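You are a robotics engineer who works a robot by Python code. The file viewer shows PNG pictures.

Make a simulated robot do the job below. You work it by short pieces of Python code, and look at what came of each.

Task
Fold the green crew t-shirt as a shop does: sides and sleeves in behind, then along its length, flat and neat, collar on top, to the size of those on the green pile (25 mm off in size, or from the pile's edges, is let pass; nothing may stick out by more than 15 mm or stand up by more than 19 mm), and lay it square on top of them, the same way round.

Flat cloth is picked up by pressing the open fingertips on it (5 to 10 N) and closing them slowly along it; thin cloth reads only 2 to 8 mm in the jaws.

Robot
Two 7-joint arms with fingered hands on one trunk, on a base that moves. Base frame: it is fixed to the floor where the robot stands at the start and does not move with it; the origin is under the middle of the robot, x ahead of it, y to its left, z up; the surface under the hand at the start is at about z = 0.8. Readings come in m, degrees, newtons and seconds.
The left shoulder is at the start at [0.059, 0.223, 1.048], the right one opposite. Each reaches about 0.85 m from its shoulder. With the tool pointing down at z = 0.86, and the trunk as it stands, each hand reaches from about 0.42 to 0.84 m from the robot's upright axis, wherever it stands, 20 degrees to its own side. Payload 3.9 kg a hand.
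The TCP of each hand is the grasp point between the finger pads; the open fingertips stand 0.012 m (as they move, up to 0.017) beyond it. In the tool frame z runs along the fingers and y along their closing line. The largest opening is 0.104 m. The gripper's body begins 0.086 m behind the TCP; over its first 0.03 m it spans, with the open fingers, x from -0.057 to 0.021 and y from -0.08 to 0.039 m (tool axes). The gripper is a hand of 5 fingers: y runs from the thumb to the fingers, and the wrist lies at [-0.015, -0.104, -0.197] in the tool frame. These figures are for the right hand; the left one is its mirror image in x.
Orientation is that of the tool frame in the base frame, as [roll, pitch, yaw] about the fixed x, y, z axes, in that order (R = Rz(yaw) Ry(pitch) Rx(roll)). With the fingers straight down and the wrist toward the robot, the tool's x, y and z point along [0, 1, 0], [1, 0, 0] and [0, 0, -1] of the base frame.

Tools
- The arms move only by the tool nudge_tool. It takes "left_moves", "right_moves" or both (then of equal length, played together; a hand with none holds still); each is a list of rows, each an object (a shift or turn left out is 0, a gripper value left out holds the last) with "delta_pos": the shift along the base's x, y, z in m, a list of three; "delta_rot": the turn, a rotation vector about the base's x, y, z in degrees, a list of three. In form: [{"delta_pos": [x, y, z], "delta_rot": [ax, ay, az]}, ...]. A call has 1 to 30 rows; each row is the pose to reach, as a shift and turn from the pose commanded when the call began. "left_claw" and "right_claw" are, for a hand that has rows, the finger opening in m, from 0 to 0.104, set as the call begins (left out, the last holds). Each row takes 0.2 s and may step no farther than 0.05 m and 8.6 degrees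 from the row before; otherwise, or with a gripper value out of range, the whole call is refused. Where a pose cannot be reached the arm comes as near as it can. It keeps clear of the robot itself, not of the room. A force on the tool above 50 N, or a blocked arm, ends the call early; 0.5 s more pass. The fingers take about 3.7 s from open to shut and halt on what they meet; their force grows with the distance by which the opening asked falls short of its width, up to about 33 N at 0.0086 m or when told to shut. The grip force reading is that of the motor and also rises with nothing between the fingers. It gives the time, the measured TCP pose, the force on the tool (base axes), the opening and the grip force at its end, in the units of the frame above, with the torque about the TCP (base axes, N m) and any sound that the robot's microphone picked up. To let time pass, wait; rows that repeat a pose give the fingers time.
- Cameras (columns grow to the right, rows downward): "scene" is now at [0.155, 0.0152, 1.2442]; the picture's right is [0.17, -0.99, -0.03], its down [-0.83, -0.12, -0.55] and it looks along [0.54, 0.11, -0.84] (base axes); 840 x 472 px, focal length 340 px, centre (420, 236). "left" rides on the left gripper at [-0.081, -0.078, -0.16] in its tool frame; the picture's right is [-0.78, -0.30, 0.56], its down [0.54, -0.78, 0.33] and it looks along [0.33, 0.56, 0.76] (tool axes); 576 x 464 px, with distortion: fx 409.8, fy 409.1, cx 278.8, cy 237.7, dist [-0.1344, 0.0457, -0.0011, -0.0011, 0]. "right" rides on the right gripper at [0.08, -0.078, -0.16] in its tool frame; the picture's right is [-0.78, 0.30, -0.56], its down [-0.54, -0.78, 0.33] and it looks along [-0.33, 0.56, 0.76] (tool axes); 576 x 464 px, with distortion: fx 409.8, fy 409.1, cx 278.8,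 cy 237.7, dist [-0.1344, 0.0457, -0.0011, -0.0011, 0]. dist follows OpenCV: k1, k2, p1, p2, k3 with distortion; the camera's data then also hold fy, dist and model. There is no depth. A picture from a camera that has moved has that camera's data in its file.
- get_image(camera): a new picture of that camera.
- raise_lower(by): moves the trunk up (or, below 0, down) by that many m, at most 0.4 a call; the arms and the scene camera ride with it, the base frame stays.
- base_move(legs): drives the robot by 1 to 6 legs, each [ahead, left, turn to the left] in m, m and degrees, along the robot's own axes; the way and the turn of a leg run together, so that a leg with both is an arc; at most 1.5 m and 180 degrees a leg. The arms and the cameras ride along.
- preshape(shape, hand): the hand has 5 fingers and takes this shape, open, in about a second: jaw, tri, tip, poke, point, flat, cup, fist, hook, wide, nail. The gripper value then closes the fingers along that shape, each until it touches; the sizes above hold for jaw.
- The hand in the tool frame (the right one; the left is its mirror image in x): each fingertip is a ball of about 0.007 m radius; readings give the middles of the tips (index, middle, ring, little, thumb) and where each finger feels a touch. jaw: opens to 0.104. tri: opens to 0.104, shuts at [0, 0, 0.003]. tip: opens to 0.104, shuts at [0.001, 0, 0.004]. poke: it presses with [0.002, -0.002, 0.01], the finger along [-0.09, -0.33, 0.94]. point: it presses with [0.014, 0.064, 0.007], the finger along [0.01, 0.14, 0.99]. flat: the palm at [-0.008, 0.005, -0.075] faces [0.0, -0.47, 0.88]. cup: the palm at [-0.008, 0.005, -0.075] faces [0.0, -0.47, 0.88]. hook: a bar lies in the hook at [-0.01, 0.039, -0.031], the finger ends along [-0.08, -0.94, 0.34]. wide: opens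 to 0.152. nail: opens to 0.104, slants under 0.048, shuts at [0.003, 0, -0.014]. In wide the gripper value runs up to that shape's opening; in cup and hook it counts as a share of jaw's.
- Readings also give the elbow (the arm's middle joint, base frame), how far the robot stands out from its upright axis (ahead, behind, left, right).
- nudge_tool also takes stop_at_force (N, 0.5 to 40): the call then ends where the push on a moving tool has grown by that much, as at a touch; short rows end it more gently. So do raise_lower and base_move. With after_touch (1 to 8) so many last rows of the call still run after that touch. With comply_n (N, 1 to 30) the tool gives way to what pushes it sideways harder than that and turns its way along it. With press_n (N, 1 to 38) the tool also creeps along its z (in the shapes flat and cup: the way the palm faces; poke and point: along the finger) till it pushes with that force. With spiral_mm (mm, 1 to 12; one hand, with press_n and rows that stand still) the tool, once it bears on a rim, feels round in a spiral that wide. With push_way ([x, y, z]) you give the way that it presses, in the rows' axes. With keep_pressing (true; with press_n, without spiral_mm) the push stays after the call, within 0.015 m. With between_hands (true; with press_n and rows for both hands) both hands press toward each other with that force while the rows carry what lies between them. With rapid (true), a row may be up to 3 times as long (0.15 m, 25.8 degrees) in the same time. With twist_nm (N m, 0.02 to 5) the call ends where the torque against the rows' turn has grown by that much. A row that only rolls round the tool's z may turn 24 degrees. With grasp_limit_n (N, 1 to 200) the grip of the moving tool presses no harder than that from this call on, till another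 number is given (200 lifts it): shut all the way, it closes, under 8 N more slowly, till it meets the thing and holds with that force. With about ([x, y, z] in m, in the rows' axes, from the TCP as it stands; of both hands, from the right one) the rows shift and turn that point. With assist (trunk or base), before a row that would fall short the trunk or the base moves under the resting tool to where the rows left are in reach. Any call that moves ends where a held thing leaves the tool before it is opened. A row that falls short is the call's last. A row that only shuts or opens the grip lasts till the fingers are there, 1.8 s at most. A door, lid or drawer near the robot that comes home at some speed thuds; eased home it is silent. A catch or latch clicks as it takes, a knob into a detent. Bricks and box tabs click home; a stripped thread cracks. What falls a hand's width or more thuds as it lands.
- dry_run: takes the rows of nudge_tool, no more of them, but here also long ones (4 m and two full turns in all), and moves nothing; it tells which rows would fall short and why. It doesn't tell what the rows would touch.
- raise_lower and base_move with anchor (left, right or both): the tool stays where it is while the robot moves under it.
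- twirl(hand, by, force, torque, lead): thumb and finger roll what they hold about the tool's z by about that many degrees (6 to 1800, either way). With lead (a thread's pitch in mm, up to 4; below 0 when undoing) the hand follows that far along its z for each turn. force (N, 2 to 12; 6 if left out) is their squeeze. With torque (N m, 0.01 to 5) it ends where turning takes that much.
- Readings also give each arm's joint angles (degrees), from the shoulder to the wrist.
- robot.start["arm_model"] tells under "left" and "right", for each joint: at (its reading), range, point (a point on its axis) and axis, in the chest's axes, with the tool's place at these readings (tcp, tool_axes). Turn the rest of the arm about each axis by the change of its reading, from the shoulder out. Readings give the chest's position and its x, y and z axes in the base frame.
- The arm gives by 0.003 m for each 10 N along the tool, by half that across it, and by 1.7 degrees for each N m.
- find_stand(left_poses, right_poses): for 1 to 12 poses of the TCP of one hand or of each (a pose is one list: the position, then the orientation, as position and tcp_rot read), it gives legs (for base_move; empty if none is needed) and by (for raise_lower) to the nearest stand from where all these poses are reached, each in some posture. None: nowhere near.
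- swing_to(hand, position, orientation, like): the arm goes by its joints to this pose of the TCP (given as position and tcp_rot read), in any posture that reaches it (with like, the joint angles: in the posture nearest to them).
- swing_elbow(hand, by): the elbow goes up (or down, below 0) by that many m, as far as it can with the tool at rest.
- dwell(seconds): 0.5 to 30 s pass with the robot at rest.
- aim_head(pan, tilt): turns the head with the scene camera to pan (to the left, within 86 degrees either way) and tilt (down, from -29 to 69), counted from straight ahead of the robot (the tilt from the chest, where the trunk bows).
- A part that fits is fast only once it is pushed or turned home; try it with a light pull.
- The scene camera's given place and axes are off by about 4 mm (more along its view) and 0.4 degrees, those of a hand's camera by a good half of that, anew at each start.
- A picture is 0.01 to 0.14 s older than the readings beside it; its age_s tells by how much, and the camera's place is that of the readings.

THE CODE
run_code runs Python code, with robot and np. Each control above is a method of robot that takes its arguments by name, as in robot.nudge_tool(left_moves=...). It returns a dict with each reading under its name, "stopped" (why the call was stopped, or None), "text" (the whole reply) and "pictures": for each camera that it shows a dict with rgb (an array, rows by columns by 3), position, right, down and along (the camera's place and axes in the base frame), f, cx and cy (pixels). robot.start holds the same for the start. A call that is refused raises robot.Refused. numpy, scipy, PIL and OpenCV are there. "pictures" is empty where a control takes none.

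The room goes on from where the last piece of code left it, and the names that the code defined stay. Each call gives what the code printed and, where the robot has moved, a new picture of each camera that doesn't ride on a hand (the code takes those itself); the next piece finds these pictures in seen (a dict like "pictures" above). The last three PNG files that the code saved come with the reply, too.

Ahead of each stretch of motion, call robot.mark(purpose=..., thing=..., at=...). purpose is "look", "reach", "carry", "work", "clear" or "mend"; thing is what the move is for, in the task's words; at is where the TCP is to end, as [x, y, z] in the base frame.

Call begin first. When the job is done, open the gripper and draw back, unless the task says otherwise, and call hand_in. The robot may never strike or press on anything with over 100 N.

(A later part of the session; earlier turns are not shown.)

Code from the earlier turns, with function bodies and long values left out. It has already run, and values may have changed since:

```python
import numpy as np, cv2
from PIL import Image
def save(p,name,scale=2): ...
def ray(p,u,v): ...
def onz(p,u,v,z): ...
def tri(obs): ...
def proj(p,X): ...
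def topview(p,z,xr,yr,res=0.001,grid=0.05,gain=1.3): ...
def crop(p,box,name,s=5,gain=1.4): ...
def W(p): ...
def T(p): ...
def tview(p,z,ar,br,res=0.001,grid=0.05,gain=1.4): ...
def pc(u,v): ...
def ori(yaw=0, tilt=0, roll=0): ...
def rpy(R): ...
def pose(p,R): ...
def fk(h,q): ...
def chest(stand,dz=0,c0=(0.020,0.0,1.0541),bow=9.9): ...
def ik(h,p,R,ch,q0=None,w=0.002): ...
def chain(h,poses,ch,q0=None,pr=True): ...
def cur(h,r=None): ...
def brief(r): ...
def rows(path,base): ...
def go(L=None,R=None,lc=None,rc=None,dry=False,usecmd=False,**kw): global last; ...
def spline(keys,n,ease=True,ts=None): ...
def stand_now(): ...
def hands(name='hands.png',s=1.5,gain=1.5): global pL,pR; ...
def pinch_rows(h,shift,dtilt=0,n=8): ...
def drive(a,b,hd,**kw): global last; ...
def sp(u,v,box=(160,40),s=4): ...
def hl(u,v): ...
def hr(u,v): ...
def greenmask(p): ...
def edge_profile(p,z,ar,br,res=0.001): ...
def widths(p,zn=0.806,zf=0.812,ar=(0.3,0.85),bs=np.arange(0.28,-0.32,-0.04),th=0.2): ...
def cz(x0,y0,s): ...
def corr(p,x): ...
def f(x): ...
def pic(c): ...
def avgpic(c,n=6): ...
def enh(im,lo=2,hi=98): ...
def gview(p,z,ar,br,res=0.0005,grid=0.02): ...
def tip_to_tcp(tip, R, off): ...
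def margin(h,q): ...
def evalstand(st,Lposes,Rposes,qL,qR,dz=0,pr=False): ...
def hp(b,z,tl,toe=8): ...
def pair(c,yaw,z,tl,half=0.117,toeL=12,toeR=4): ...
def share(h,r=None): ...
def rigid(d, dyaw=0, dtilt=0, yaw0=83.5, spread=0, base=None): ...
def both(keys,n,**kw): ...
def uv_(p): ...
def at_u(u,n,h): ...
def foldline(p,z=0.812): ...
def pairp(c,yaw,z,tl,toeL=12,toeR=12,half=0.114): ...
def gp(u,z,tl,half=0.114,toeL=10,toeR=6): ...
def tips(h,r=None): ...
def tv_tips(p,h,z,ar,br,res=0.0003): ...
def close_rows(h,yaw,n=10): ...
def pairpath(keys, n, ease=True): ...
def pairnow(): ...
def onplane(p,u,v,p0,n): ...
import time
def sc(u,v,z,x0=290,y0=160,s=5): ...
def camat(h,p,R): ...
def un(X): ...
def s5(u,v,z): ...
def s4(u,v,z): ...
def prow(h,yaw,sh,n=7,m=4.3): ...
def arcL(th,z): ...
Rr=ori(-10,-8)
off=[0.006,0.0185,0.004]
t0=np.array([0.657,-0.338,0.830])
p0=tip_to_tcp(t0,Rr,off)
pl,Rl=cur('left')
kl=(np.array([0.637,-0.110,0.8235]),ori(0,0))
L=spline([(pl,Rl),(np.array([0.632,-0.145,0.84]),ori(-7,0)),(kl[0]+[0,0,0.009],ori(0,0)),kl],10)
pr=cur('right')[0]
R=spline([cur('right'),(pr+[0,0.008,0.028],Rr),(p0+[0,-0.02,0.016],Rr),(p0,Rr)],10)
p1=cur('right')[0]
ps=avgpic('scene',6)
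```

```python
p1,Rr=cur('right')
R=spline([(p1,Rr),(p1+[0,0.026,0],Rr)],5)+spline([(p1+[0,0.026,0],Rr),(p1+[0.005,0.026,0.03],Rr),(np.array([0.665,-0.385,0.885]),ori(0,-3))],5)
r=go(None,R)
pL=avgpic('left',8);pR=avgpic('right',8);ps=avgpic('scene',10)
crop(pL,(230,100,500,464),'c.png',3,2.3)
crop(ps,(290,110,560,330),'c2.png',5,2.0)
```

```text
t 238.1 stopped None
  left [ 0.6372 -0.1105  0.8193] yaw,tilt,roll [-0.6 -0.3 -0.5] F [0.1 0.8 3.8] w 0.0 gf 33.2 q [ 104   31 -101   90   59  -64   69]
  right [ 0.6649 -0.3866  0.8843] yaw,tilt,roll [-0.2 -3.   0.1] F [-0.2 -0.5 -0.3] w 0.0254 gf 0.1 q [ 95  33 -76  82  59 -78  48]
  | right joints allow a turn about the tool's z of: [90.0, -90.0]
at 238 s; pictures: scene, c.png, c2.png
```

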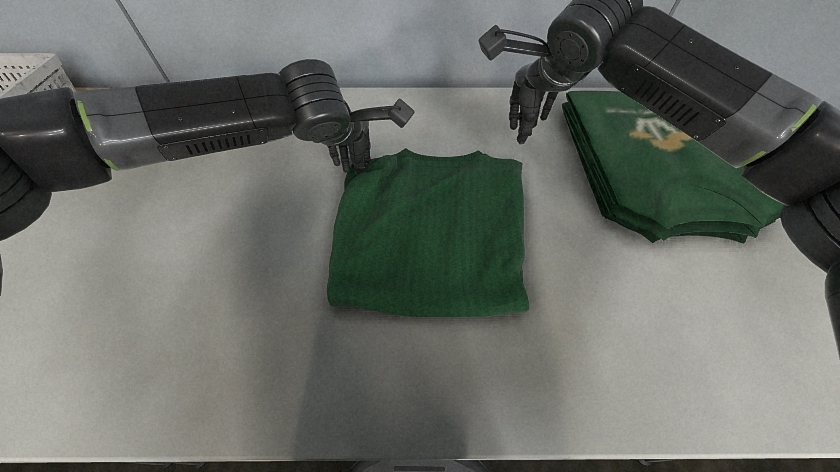

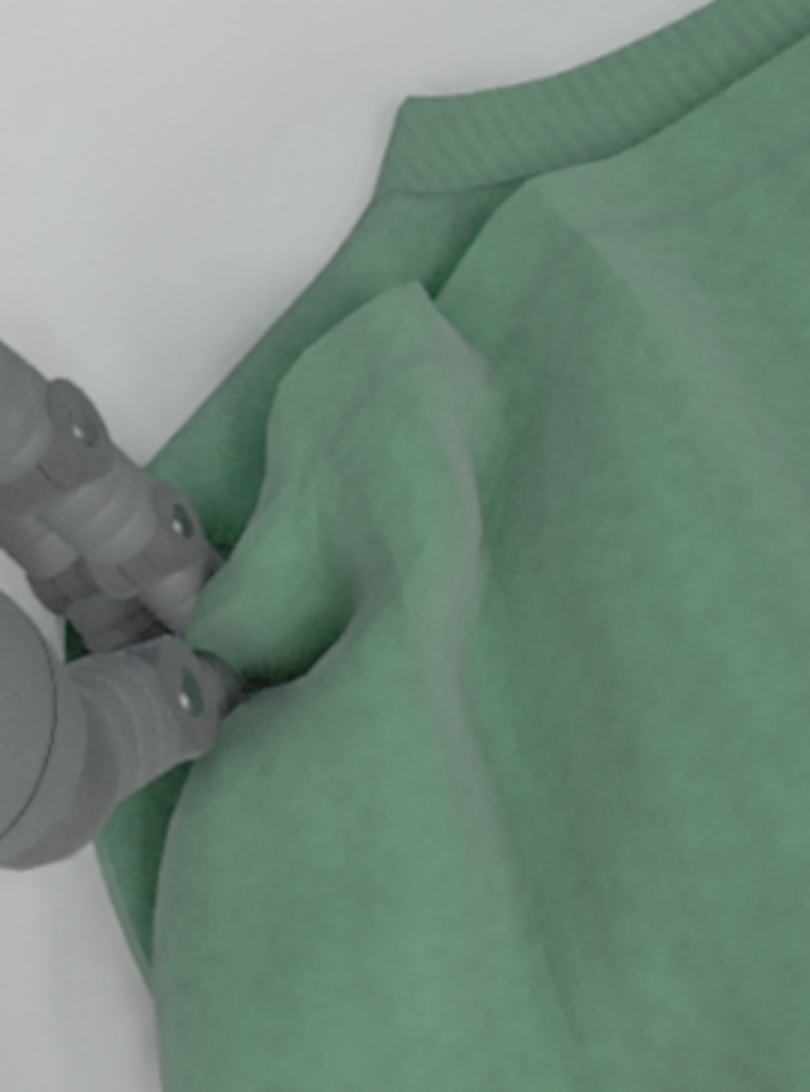

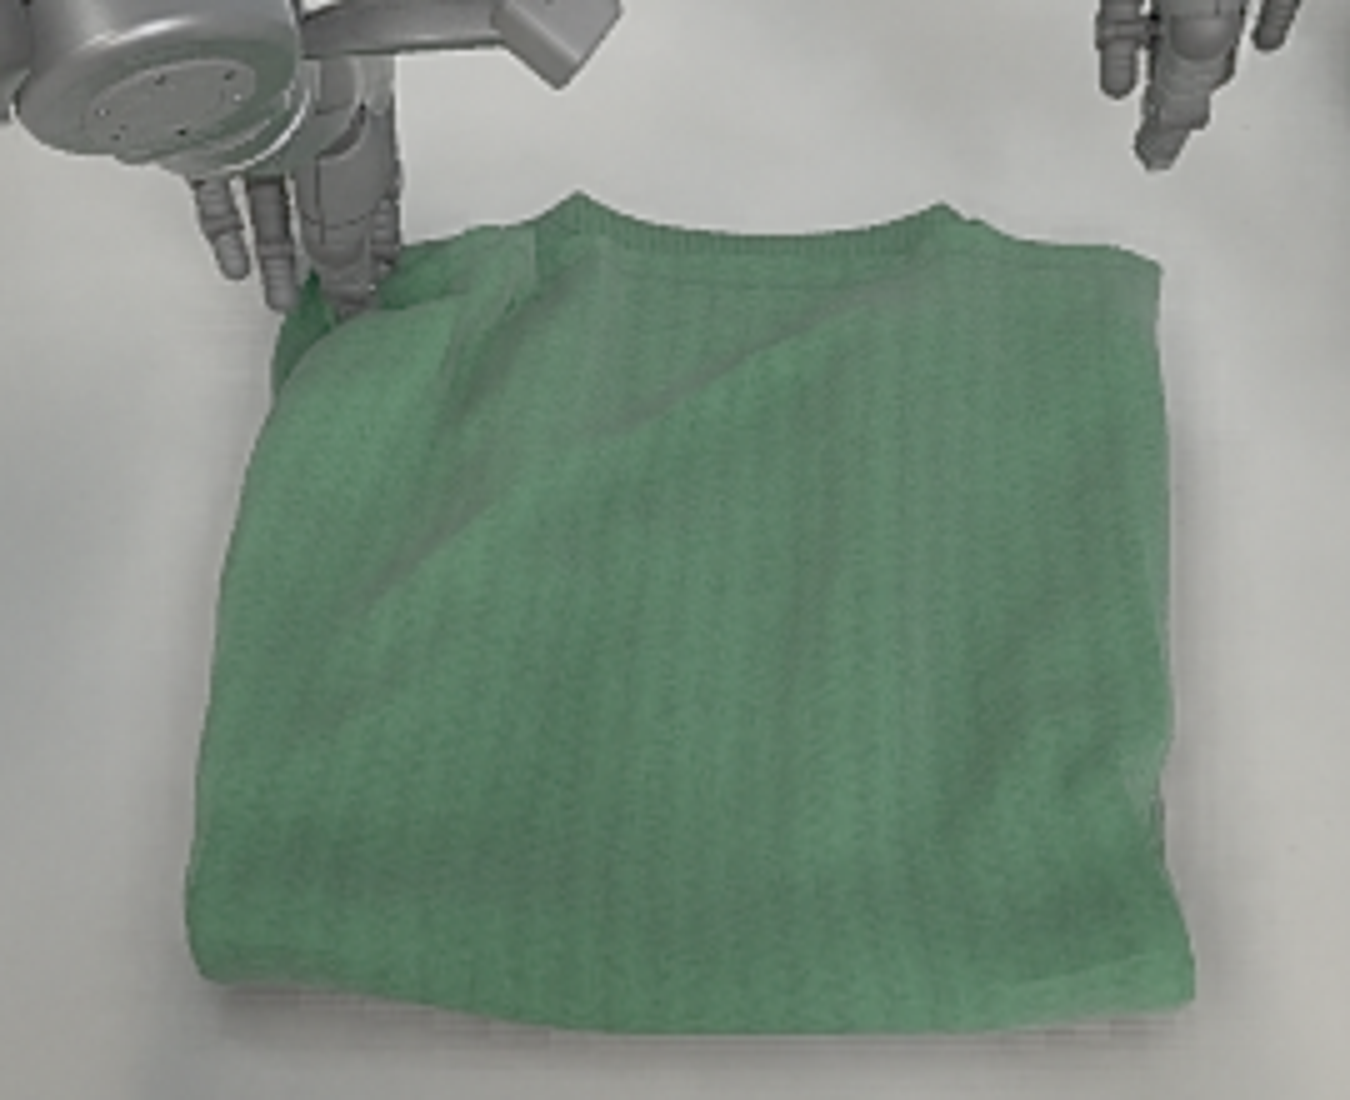

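```python
X,res=tri([(pL,230+418/3-0.33,100+283/3-0.33),(ps,290+532/5-0.4,110+228/5-0.4)]); print('ridge end',T(X),res)
X,res=tri([(pL,230+408/3-0.33,100+97/3-0.33),(ps,290+578/5-0.4,110+192/5-0.4)]); print('tipL',T(X),res)
X,res=tri([(pL,230+530/3-0.33,100+178/3-0.33),(ps,290+590/5-0.4,110+236/5-0.4)]); print('ridge2',T(X),res)
b=tview(pR,0.806,(0.54,0.74),(-0.46,-0.24),0.0003,0.02,2.0)
a=tview(pL,0.828,(0.54,0.74),(-0.28,-0.06),0.0003,0.02,2.2)
Image.fromarray(np.hstack([a,b])).save('tv.png')
crop(pR,(0,100,300,464),'c.png',3,2.2)
```

```text
ridge end [ 0.6606 -0.1724  0.8282] [np.float64(0.0002882216571674107), np.float64(0.00028822165716744906)]
tipL [ 0.7136 -0.1862  0.8018] [np.float64(0.0001824953474832235), np.float64(0.00018249534748327365)]
ridge2 [ 0.6752 -0.1936  0.8126] [np.float64(0.001079854430341189), np.float64(0.0010798544303412525)]
at 238 s; pictures: tv.png, c.png
```

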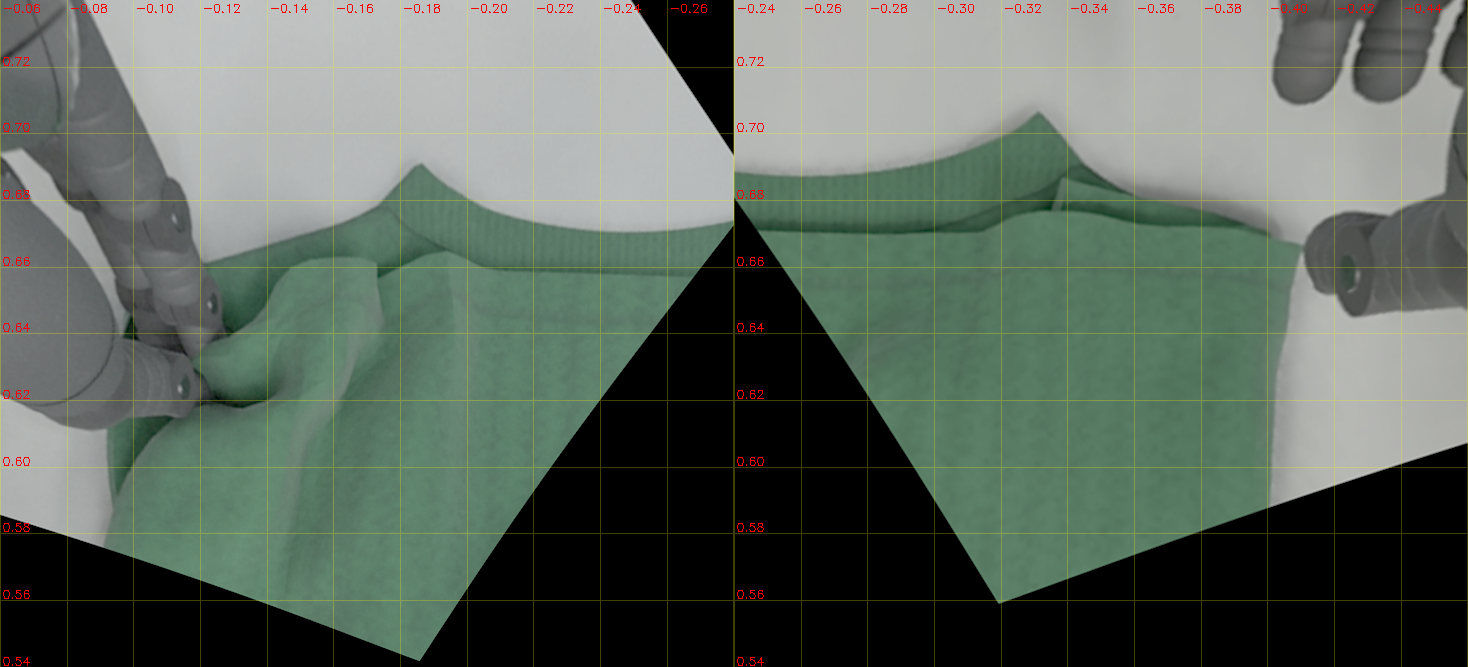

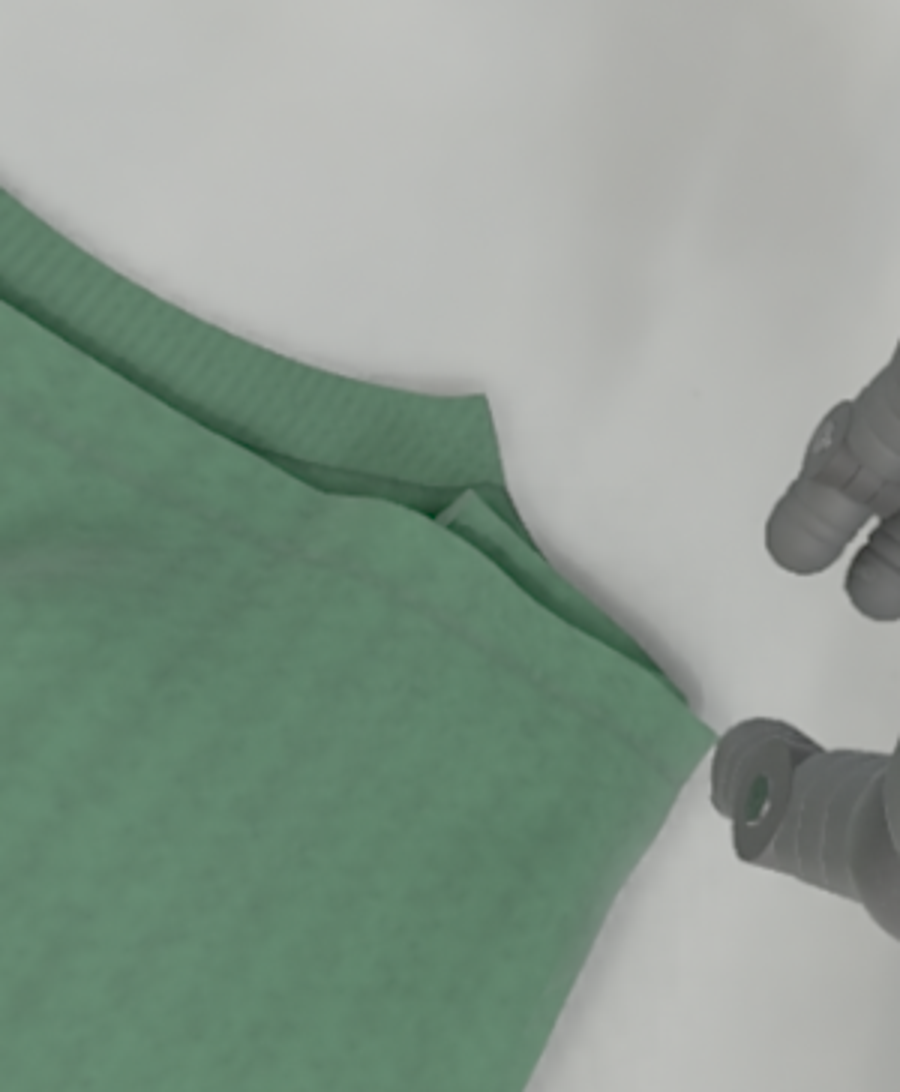

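```python
pl,Rl=cur('left')
r=go(spline([(pl,Rl),(pl+[0,-0.003,0.012],Rl)],3))
pl,Rl=cur('left')
L=[(pl+[0.003,0,0.001],Rl),(pl+[0.006,0,0.003],Rl),(pl+[0.009,0,0.008],Rl)]
L+=spline([L[-1],(np.array([0.648,-0.12,0.865]),ori(-14,0)),(np.array([0.65,-0.145,0.878]),ori(-55,0)),(np.array([0.652,-0.16,0.868]),ori(-100,0))],16)
d=go(L,None,dry=True)
if 'every row' in d['text']:
    r=go(L,None,0.024)
    pL=avgpic('left',8);pR=avgpic('right',8);ps=avgpic('scene',10)
    hands()
    crop(ps,(290,110,560,330),'c2.png',5,2.0)
```

```text
t 239.1 stopped None
  left [ 0.637  -0.1126  0.8295] yaw,tilt,roll [-0.6 -0.3 -0.4] F [0.1 0.5 0.1] w 0.0 gf 33.1 q [ 104   31 -100   91   60  -65   69]
  right [ 0.6652 -0.3863  0.8842] yaw,tilt,roll [-0.3 -3.   0.1] F [-0.3 -0.6 -0.2] w 0.0254 gf 0.1 q [ 95  33 -76  82  59 -78  48]
  | left joints allow a turn about the tool's z of: [110.0, -110.0]
every row is in reach
left fingertips at the last pose, as now bent (base frame): [[0.663, -0.043, 0.863], [0.677, -0.041, 0.863], [0.698, -0.034, 0.867], [0.713, -0.036, 0.88], [0.67, -0.028, 0.865]]
t 243.6 stopped None
  left [ 0.6525 -0.1607  0.868 ] yaw,tilt,roll [-99.8   0.4  -0.1] F [0.1 0.6 0.2] w 0.0261 gf 0.1 q [ 98  10 -77  32 115 -87 -77]
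  right [ 0.6653 -0.3868  0.8842] yaw,tilt,roll [-0.3 -3.   0.2] F [-0.2 -0.5 -0.3] w 0.0254 gf 0.1 q [ 95  33 -76  82  59 -78  48]
  | left joints allow a turn about the tool's z of: [0.0, -190.0]
at 244 s; pictures: scene, hands.png, c2.png
```

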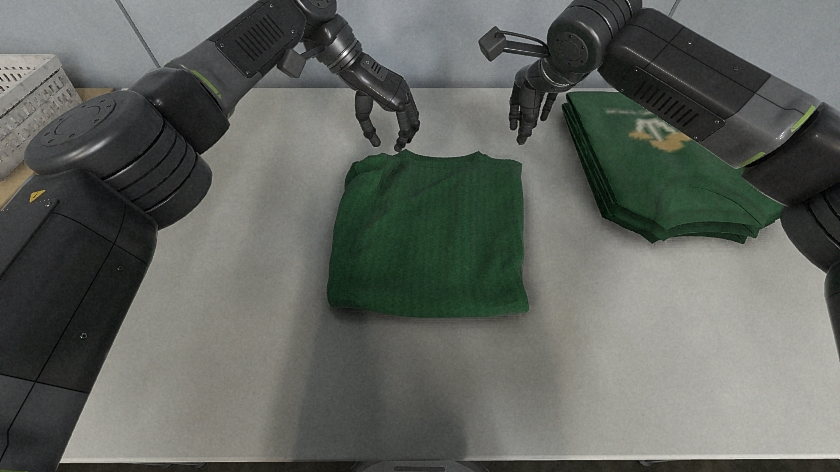

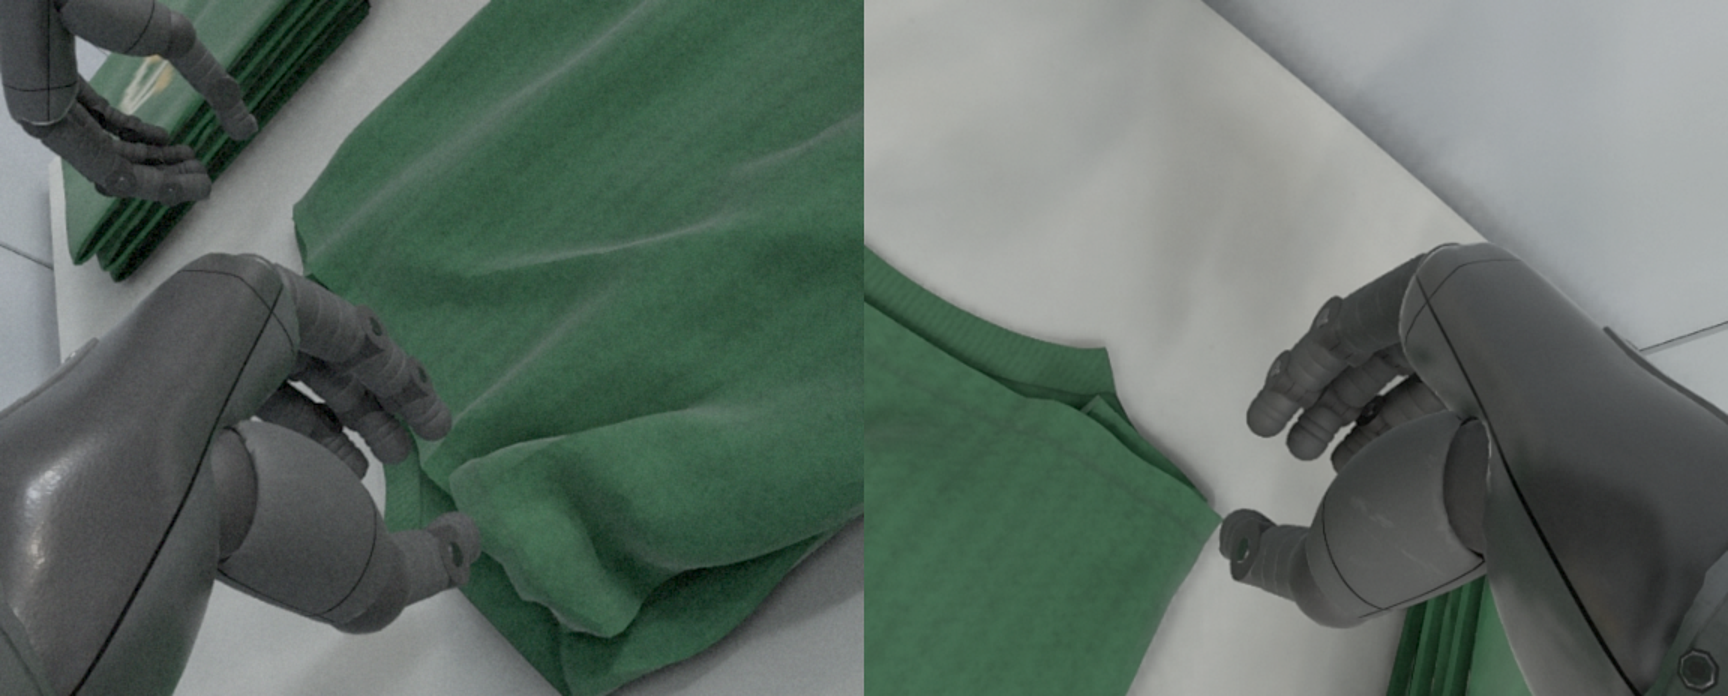

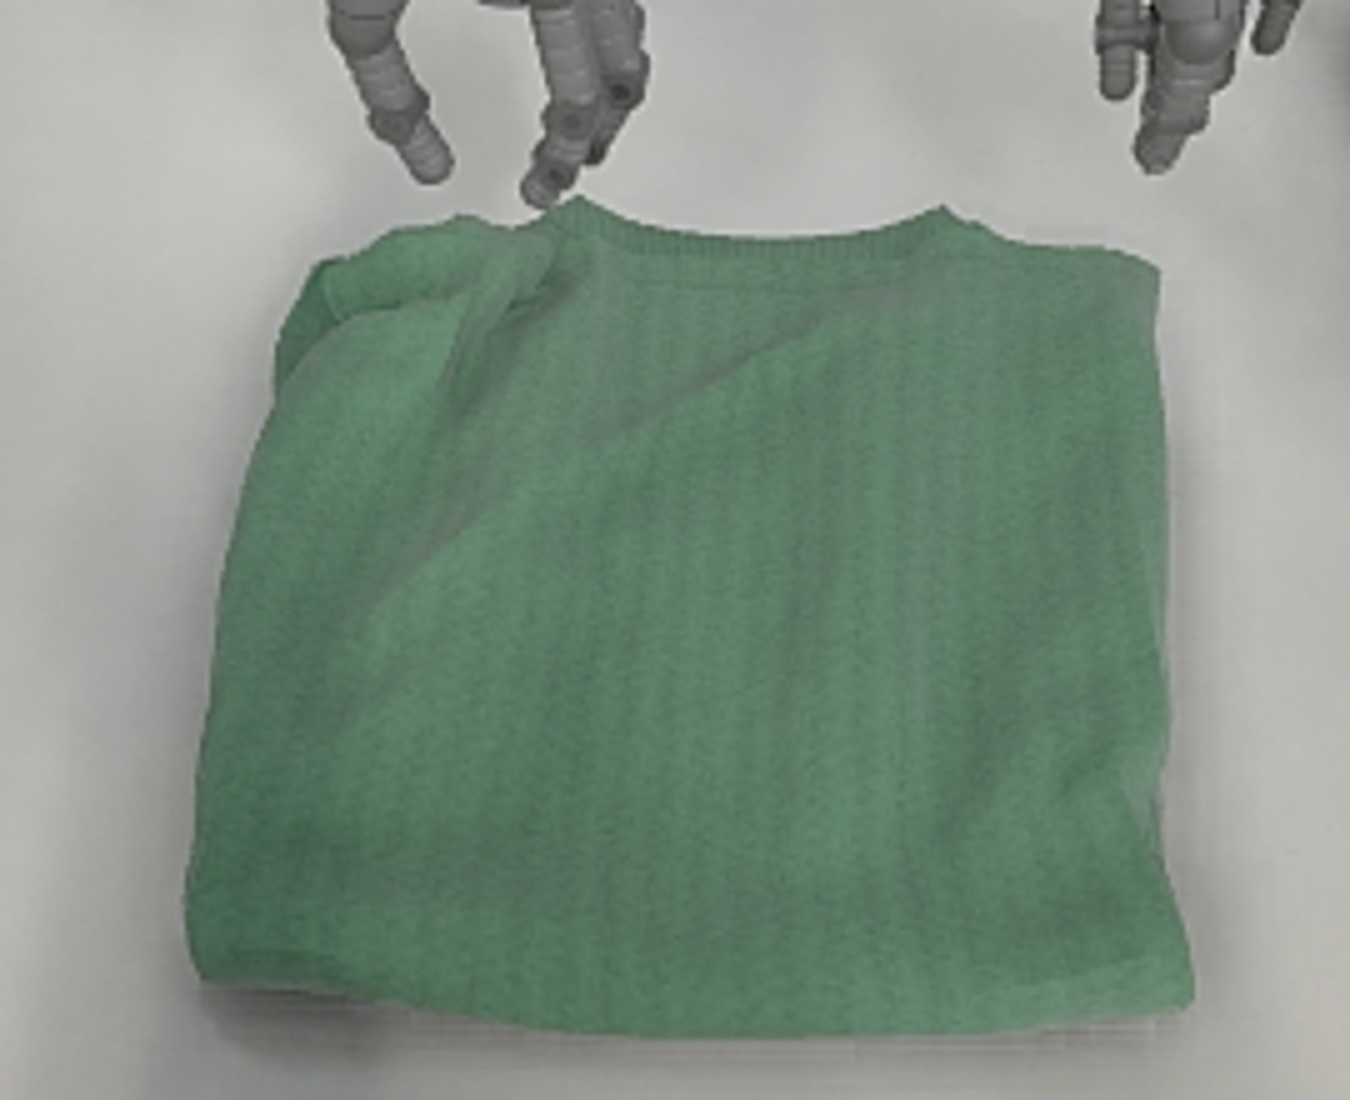

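```python
crop(pL,(250,230,530,464),'c.png',5,2.4)
crop(ps,(335,140,425,215),'c2.png',14,2.3)
for nm,(u,v),(u2,v2) in [('ridge end',(456,472),(550,238)),('flap tip',(520,595),(462,216)),('corner',(612,636),(325,272))]:
    X,res=tri([(pL,u/1.5-0.17,v/1.5-0.17),(ps,290+u2/5-0.4,110+v2/5-0.4)]); print(nm,T(X),np.round(res,4))
```

```text
ridge end [ 0.6618 -0.1781  0.8234] [0.0008 0.0008]
flap tip [ 0.6725 -0.1361  0.8172] [0.0106 0.0106]
corner [ 0.6444 -0.0971  0.8222] [0. 0.]
at 244 s; pictures: c.png, c2.png
```

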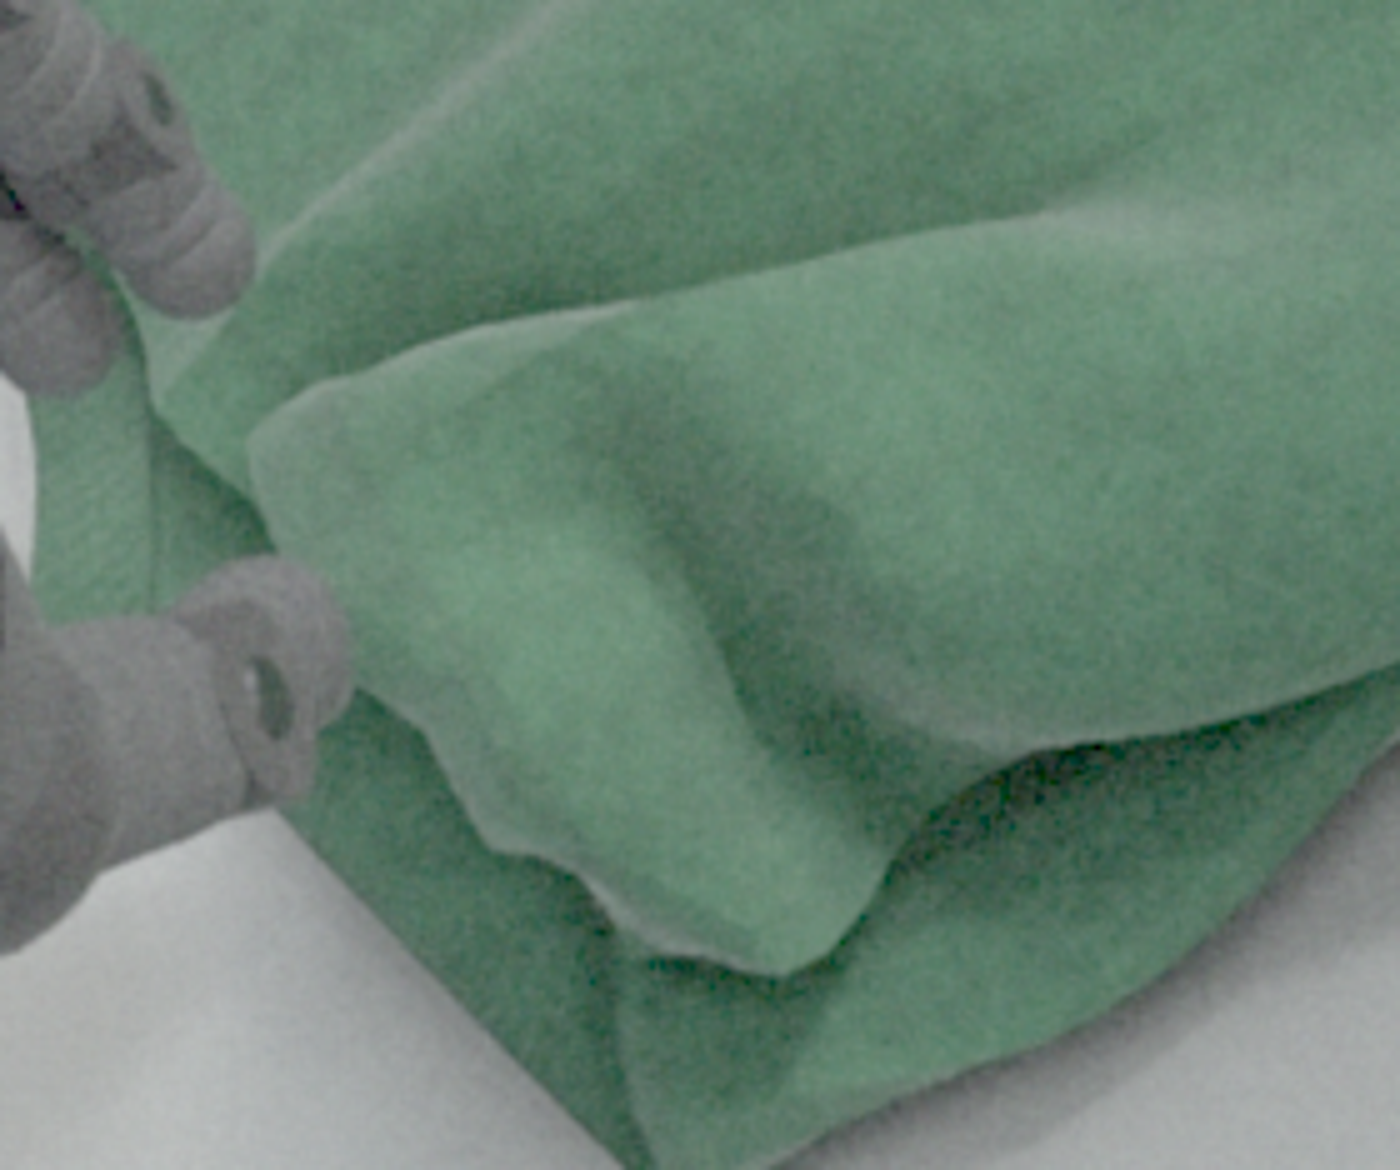

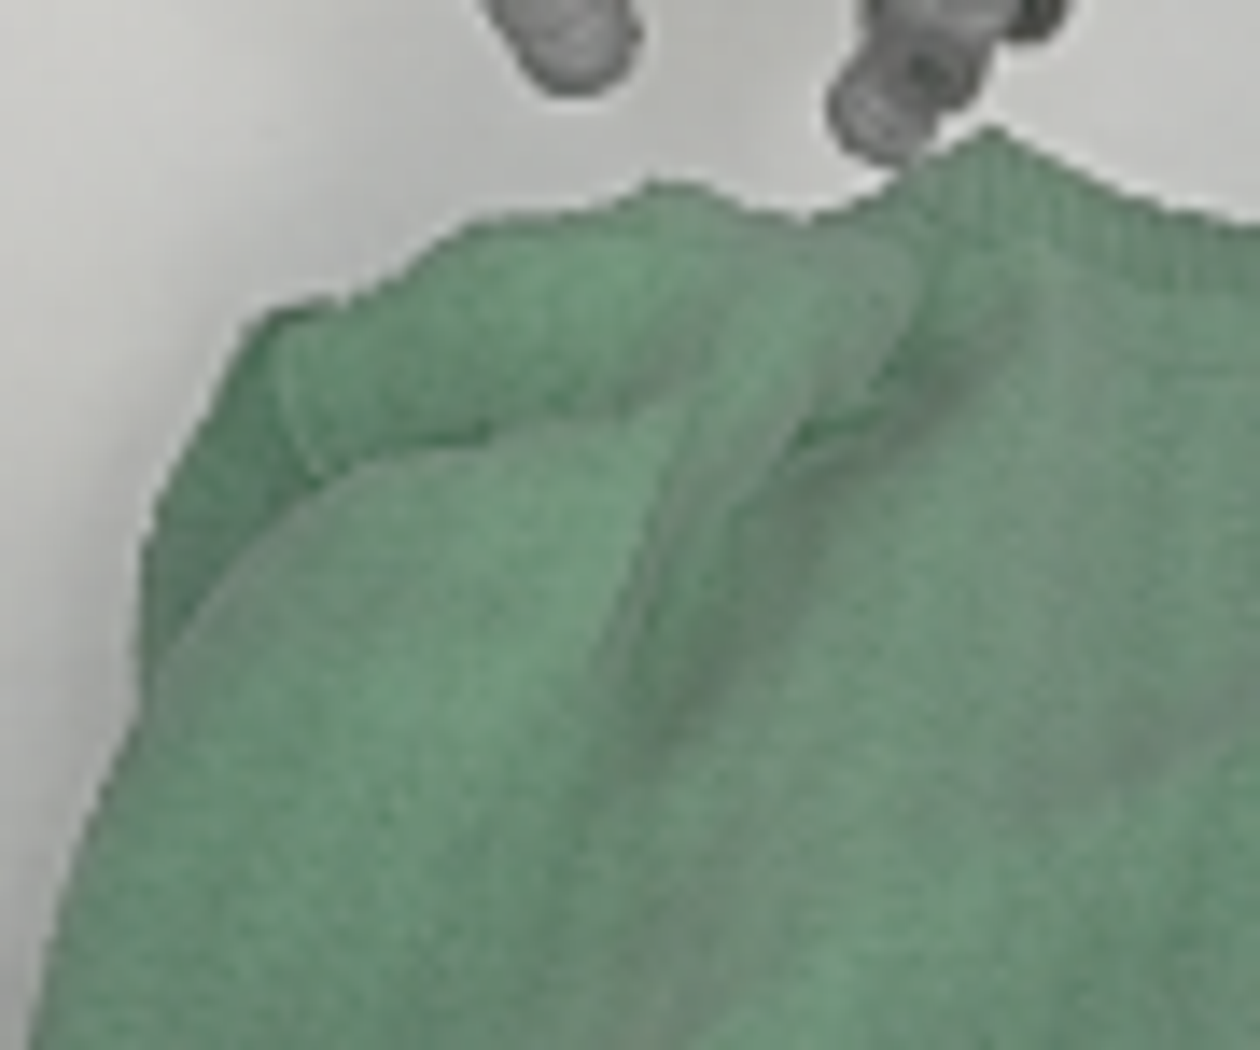

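```python
kp=(np.array([0.650,-0.170,0.8225]),ori(-94,0))
FDup=[(np.array([0.640,-0.185,0.865]),ori(-94,0)),(np.array([0.605,-0.222,0.925]),ori(-96,0)),(np.array([0.548,-0.252,0.982]),ori(-98,0))]
FDdn=[(np.array([0.585,-0.243,0.952]),ori(-97,0)),(np.array([0.614,-0.221,0.917]),ori(-95,0)),(np.array([0.637,-0.19,0.88]),ori(-93,0)),(np.array([0.648,-0.158,0.848]),ori(-92,0)),(np.array([0.652,-0.135,0.834]),ori(-91,0)),(np.array([0.653,-0.112,0.83]),ori(-90,0))]
Raside=(np.array([0.655,-0.45,0.915]),ori(40,0))
d=go([kp]+FDup+FDdn,[Raside]*10,dry=True)
if 'every row' in d['text']:
    L=spline([cur('left'),(kp[0]+[0,0,0.02],ori(-95,0)),kp],7); R=spline([cur('right'),Raside],7)
    r=go(L,R)
    print(tips('left'))
    hands()
```

```text
every row is in reach
left fingertips at the last pose, as now bent (base frame): [[0.659, -0.007, 0.826], [0.676, -0.005, 0.826], [0.693, -0.001, 0.83], [0.707, -0.001, 0.842], [0.658, 0.032, 0.827]]
right fingertips at the last pose, as now bent (base frame): [[0.735, -0.3, 0.911], [0.748, -0.311, 0.911], [0.762, -0.321, 0.915], [0.775, -0.329, 0.927], [0.716, -0.335, 0.912]]
t 246.4 stopped None
  left [ 0.6495 -0.1693  0.8223] yaw,tilt,roll [-94.2  -0.2   0.2] F [0.1 0.5 0.2] w 0.0183 gf 1.0 q [ 94  13 -80  42 114 -77 -70]
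  right [ 0.6552 -0.449   0.9151] yaw,tilt,roll [40.2  0.1 -0.3] F [-0.2 -0.6 -0.4] w 0.0254 gf 0.0 q [ 94  43 -67  75  87 -70 -10]
  | left joints allow a turn about the tool's z of: [10.0, -180.0]
  | right joints allow a turn about the tool's z of: [150.0, -60.0]
[[ 0.6428 -0.1826  0.8191]
 [ 0.6593 -0.1858  0.8188]
 [ 0.6767 -0.1823  0.8222]
 [ 0.6919 -0.1862  0.8339]
 [ 0.65   -0.153   0.8187]]
at 246 s; pictures: scene, hands.png
```

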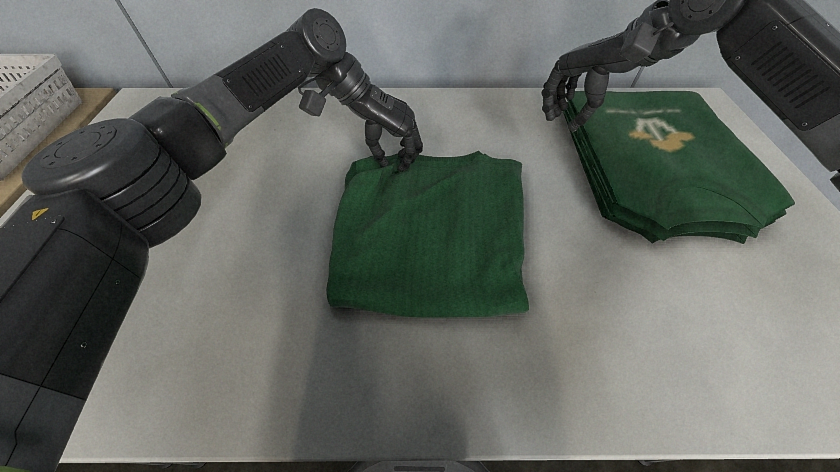

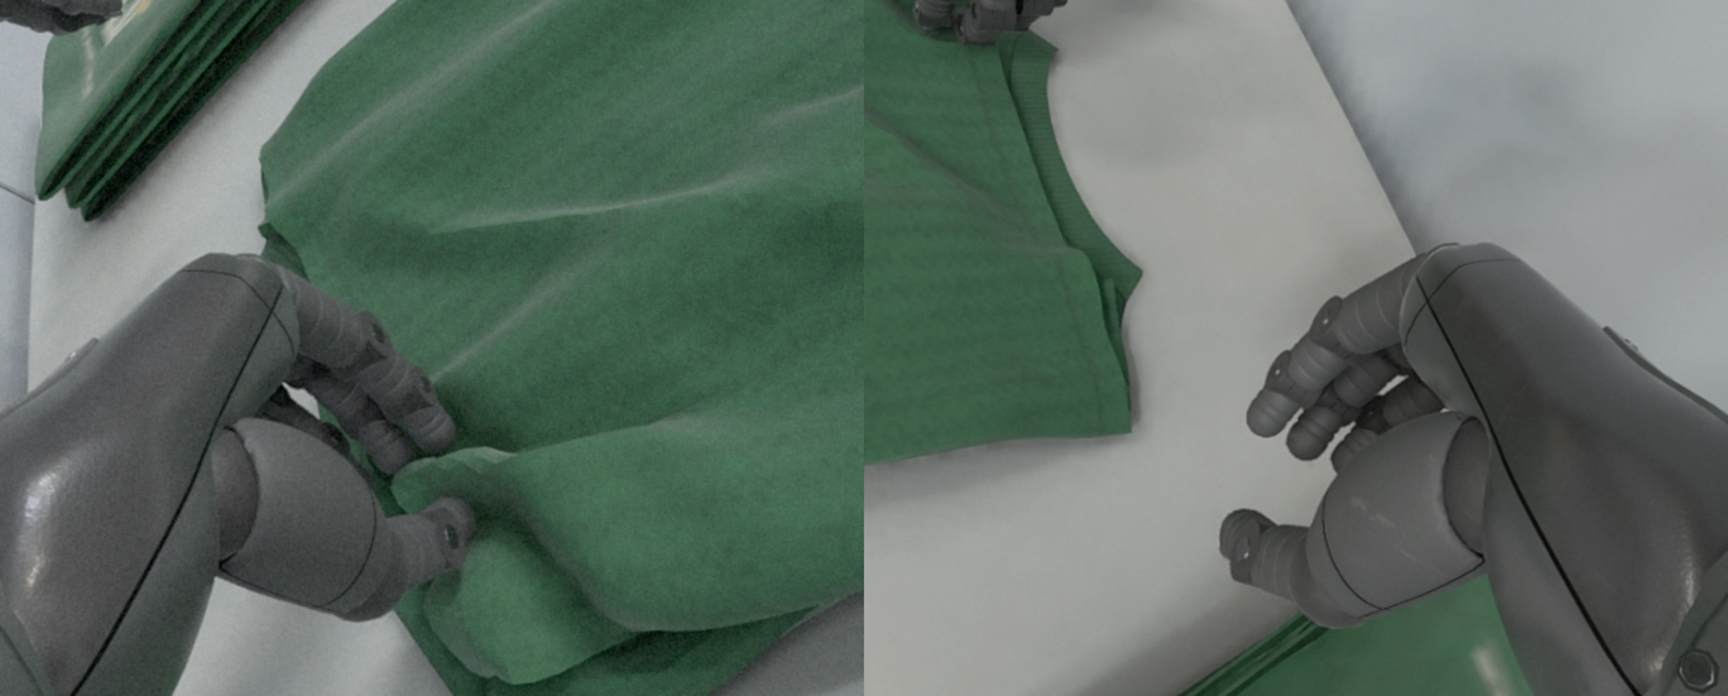

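```python
r=go([cur('left')]*5,None,0.0)
L=spline([cur('left')]+FDup[:2],9)
r=go(L)
hands()
ps=avgpic('scene',6); crop(ps,(290,70,560,330),'c.png',4,2.0)
```

```text
t 248.1 stopped None
  left [ 0.6494 -0.1693  0.8224] yaw,tilt,roll [-94.2  -0.2   0.1] F [-0.1  0.4  0.4] w 0.0004 gf 33.1 q [ 94  13 -80  42 114 -77 -70]
  right [ 0.6551 -0.4492  0.9152] yaw,tilt,roll [40.2  0.1 -0.3] F [-0.2 -0.7 -0.3] w 0.0254 gf 0.0 q [ 94  43 -67  75  87 -70 -10]
  | left joints allow a turn about the tool's z of: [10.0, -180.0]
t 250.6 stopped None
  left [ 0.6043 -0.2219  0.9253] yaw,tilt,roll [-95.4  -0.2   0.1] F [ 0.2  0.4 -0.1] w 0.0 gf 33.1 q [102  15 -79  56 115 -79 -54]
  right [ 0.6544 -0.4491  0.9144] yaw,tilt,roll [40.2  0.1 -0.3] F [ 0.1 -0.6 -0.6] w 0.0254 gf 0.0 q [ 94  43 -67  76  87 -70 -10]
  | left joints allow a turn about the tool's z of: [30.0, -190.0]
at 251 s; pictures: scene, hands.png, c.png
```

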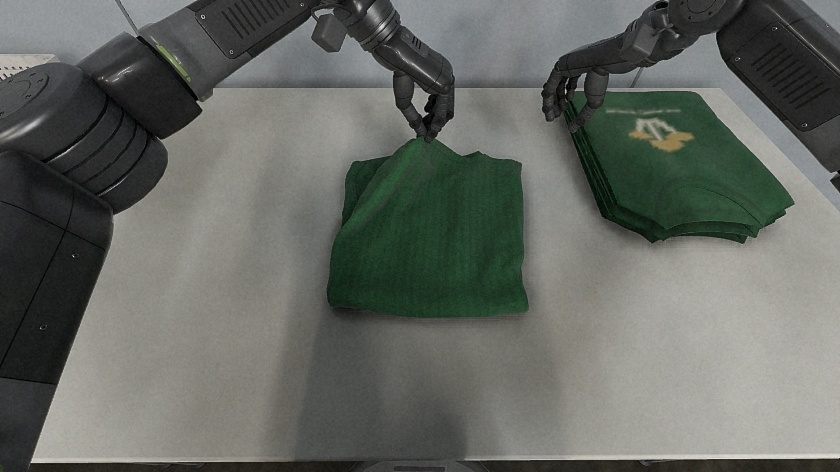

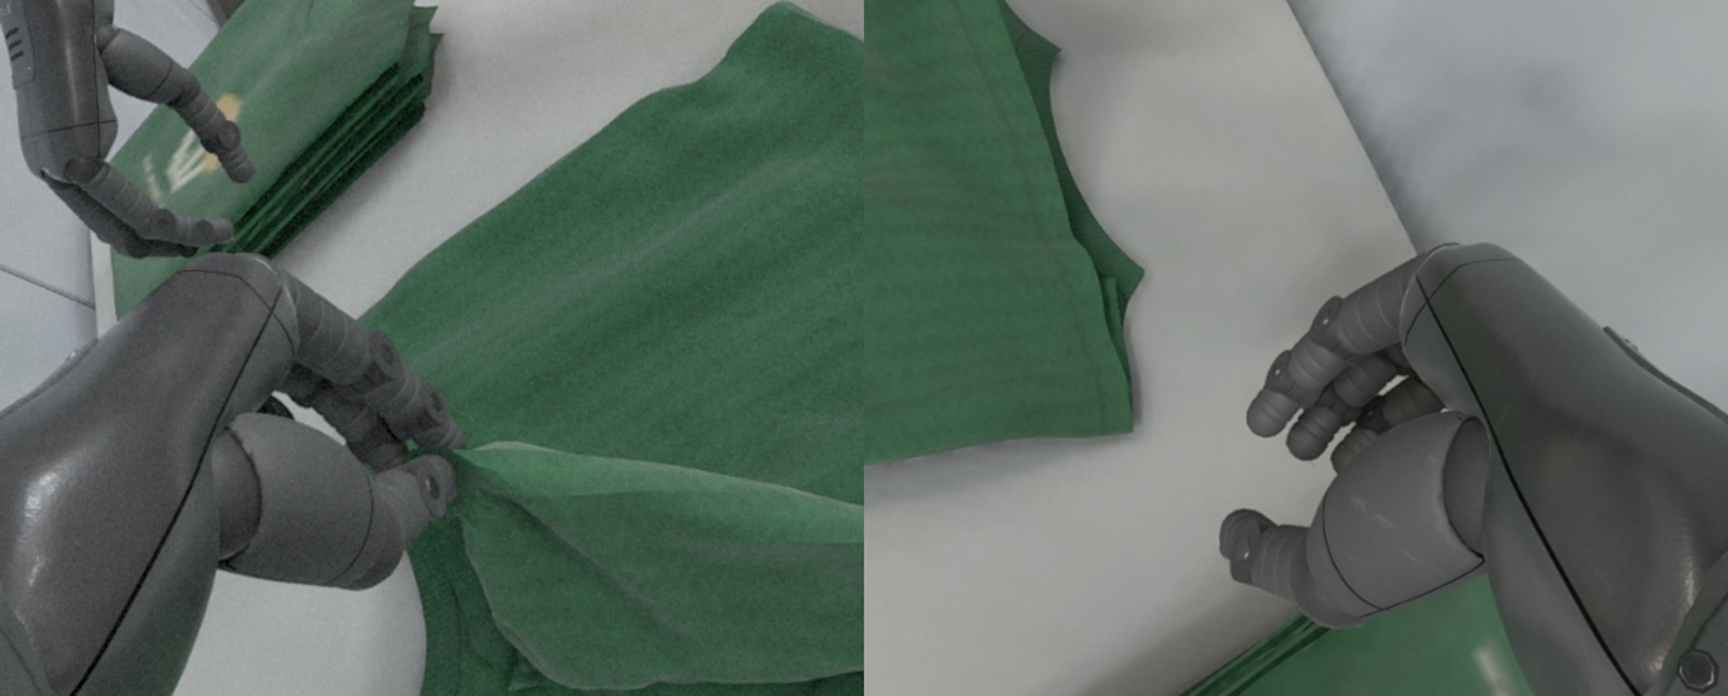

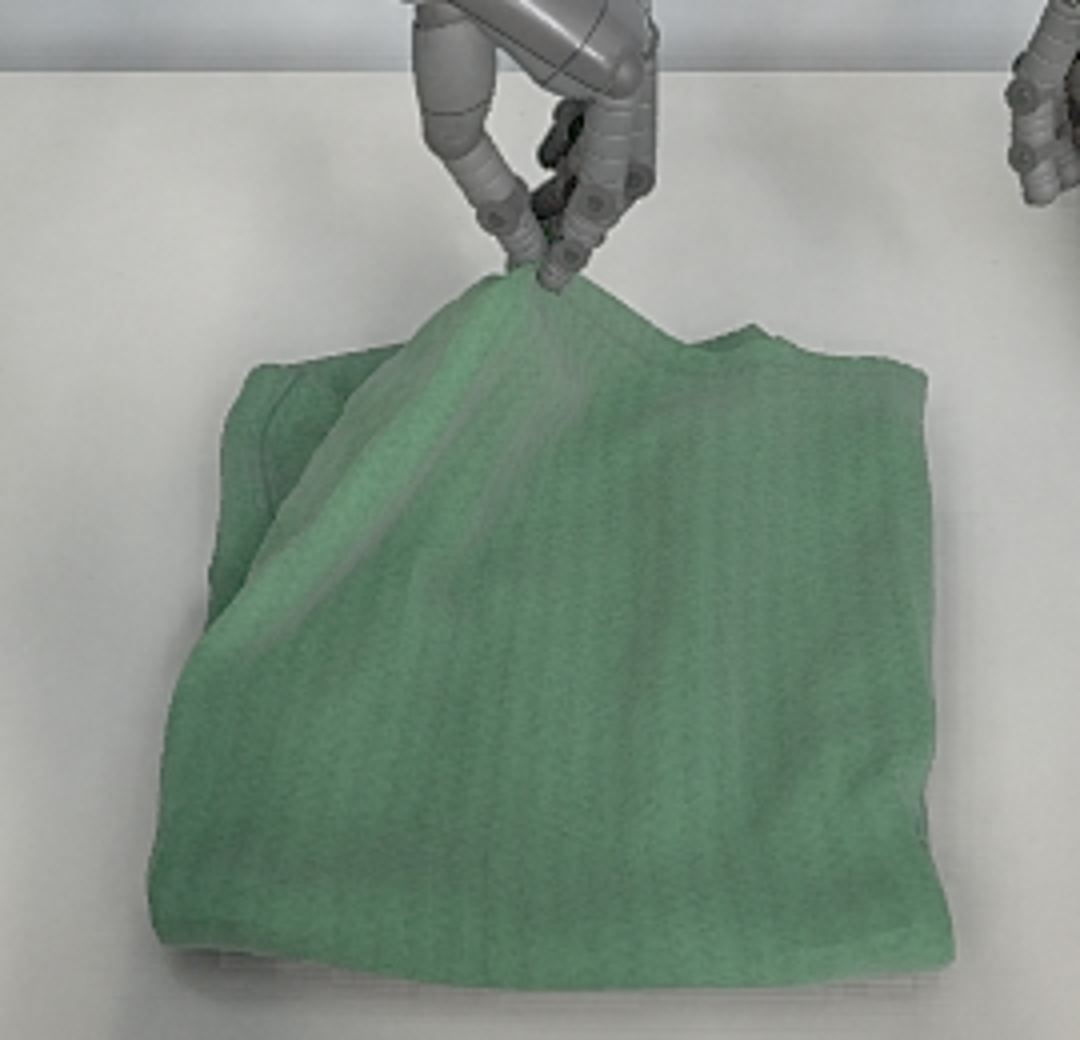

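```python
L=spline([cur('left'),(np.array([0.552,-0.250,0.985]),ori(-100,0))],7)
r=go(L)
time.sleep(0.5)
pL=avgpic('left',6); crop(pL,(150,150,576,464),'c2.png',3,2.3)
ps=avgpic('scene',8); crop(ps,(290,70,560,330),'c.png',4,2.2)
hands()
```

```text
t 252.8 stopped None
  left [ 0.5521 -0.2506  0.9849] yaw,tilt,roll [-100.1    0.3    0.2] F [-0.2  0.6 -0.3] w 0.0 gf 33.1 q [107  15 -77  66 118 -81 -46]
  right [ 0.6543 -0.4492  0.9145] yaw,tilt,roll [40.2  0.1 -0.3] F [-0.  -0.6 -0.3] w 0.0254 gf 0.0 q [ 94  43 -67  76  87 -70 -10]
  | left joints allow a turn about the tool's z of: [40.0, -180.0]
at 254 s; pictures: scene, c2.png, c.png, hands.png
```

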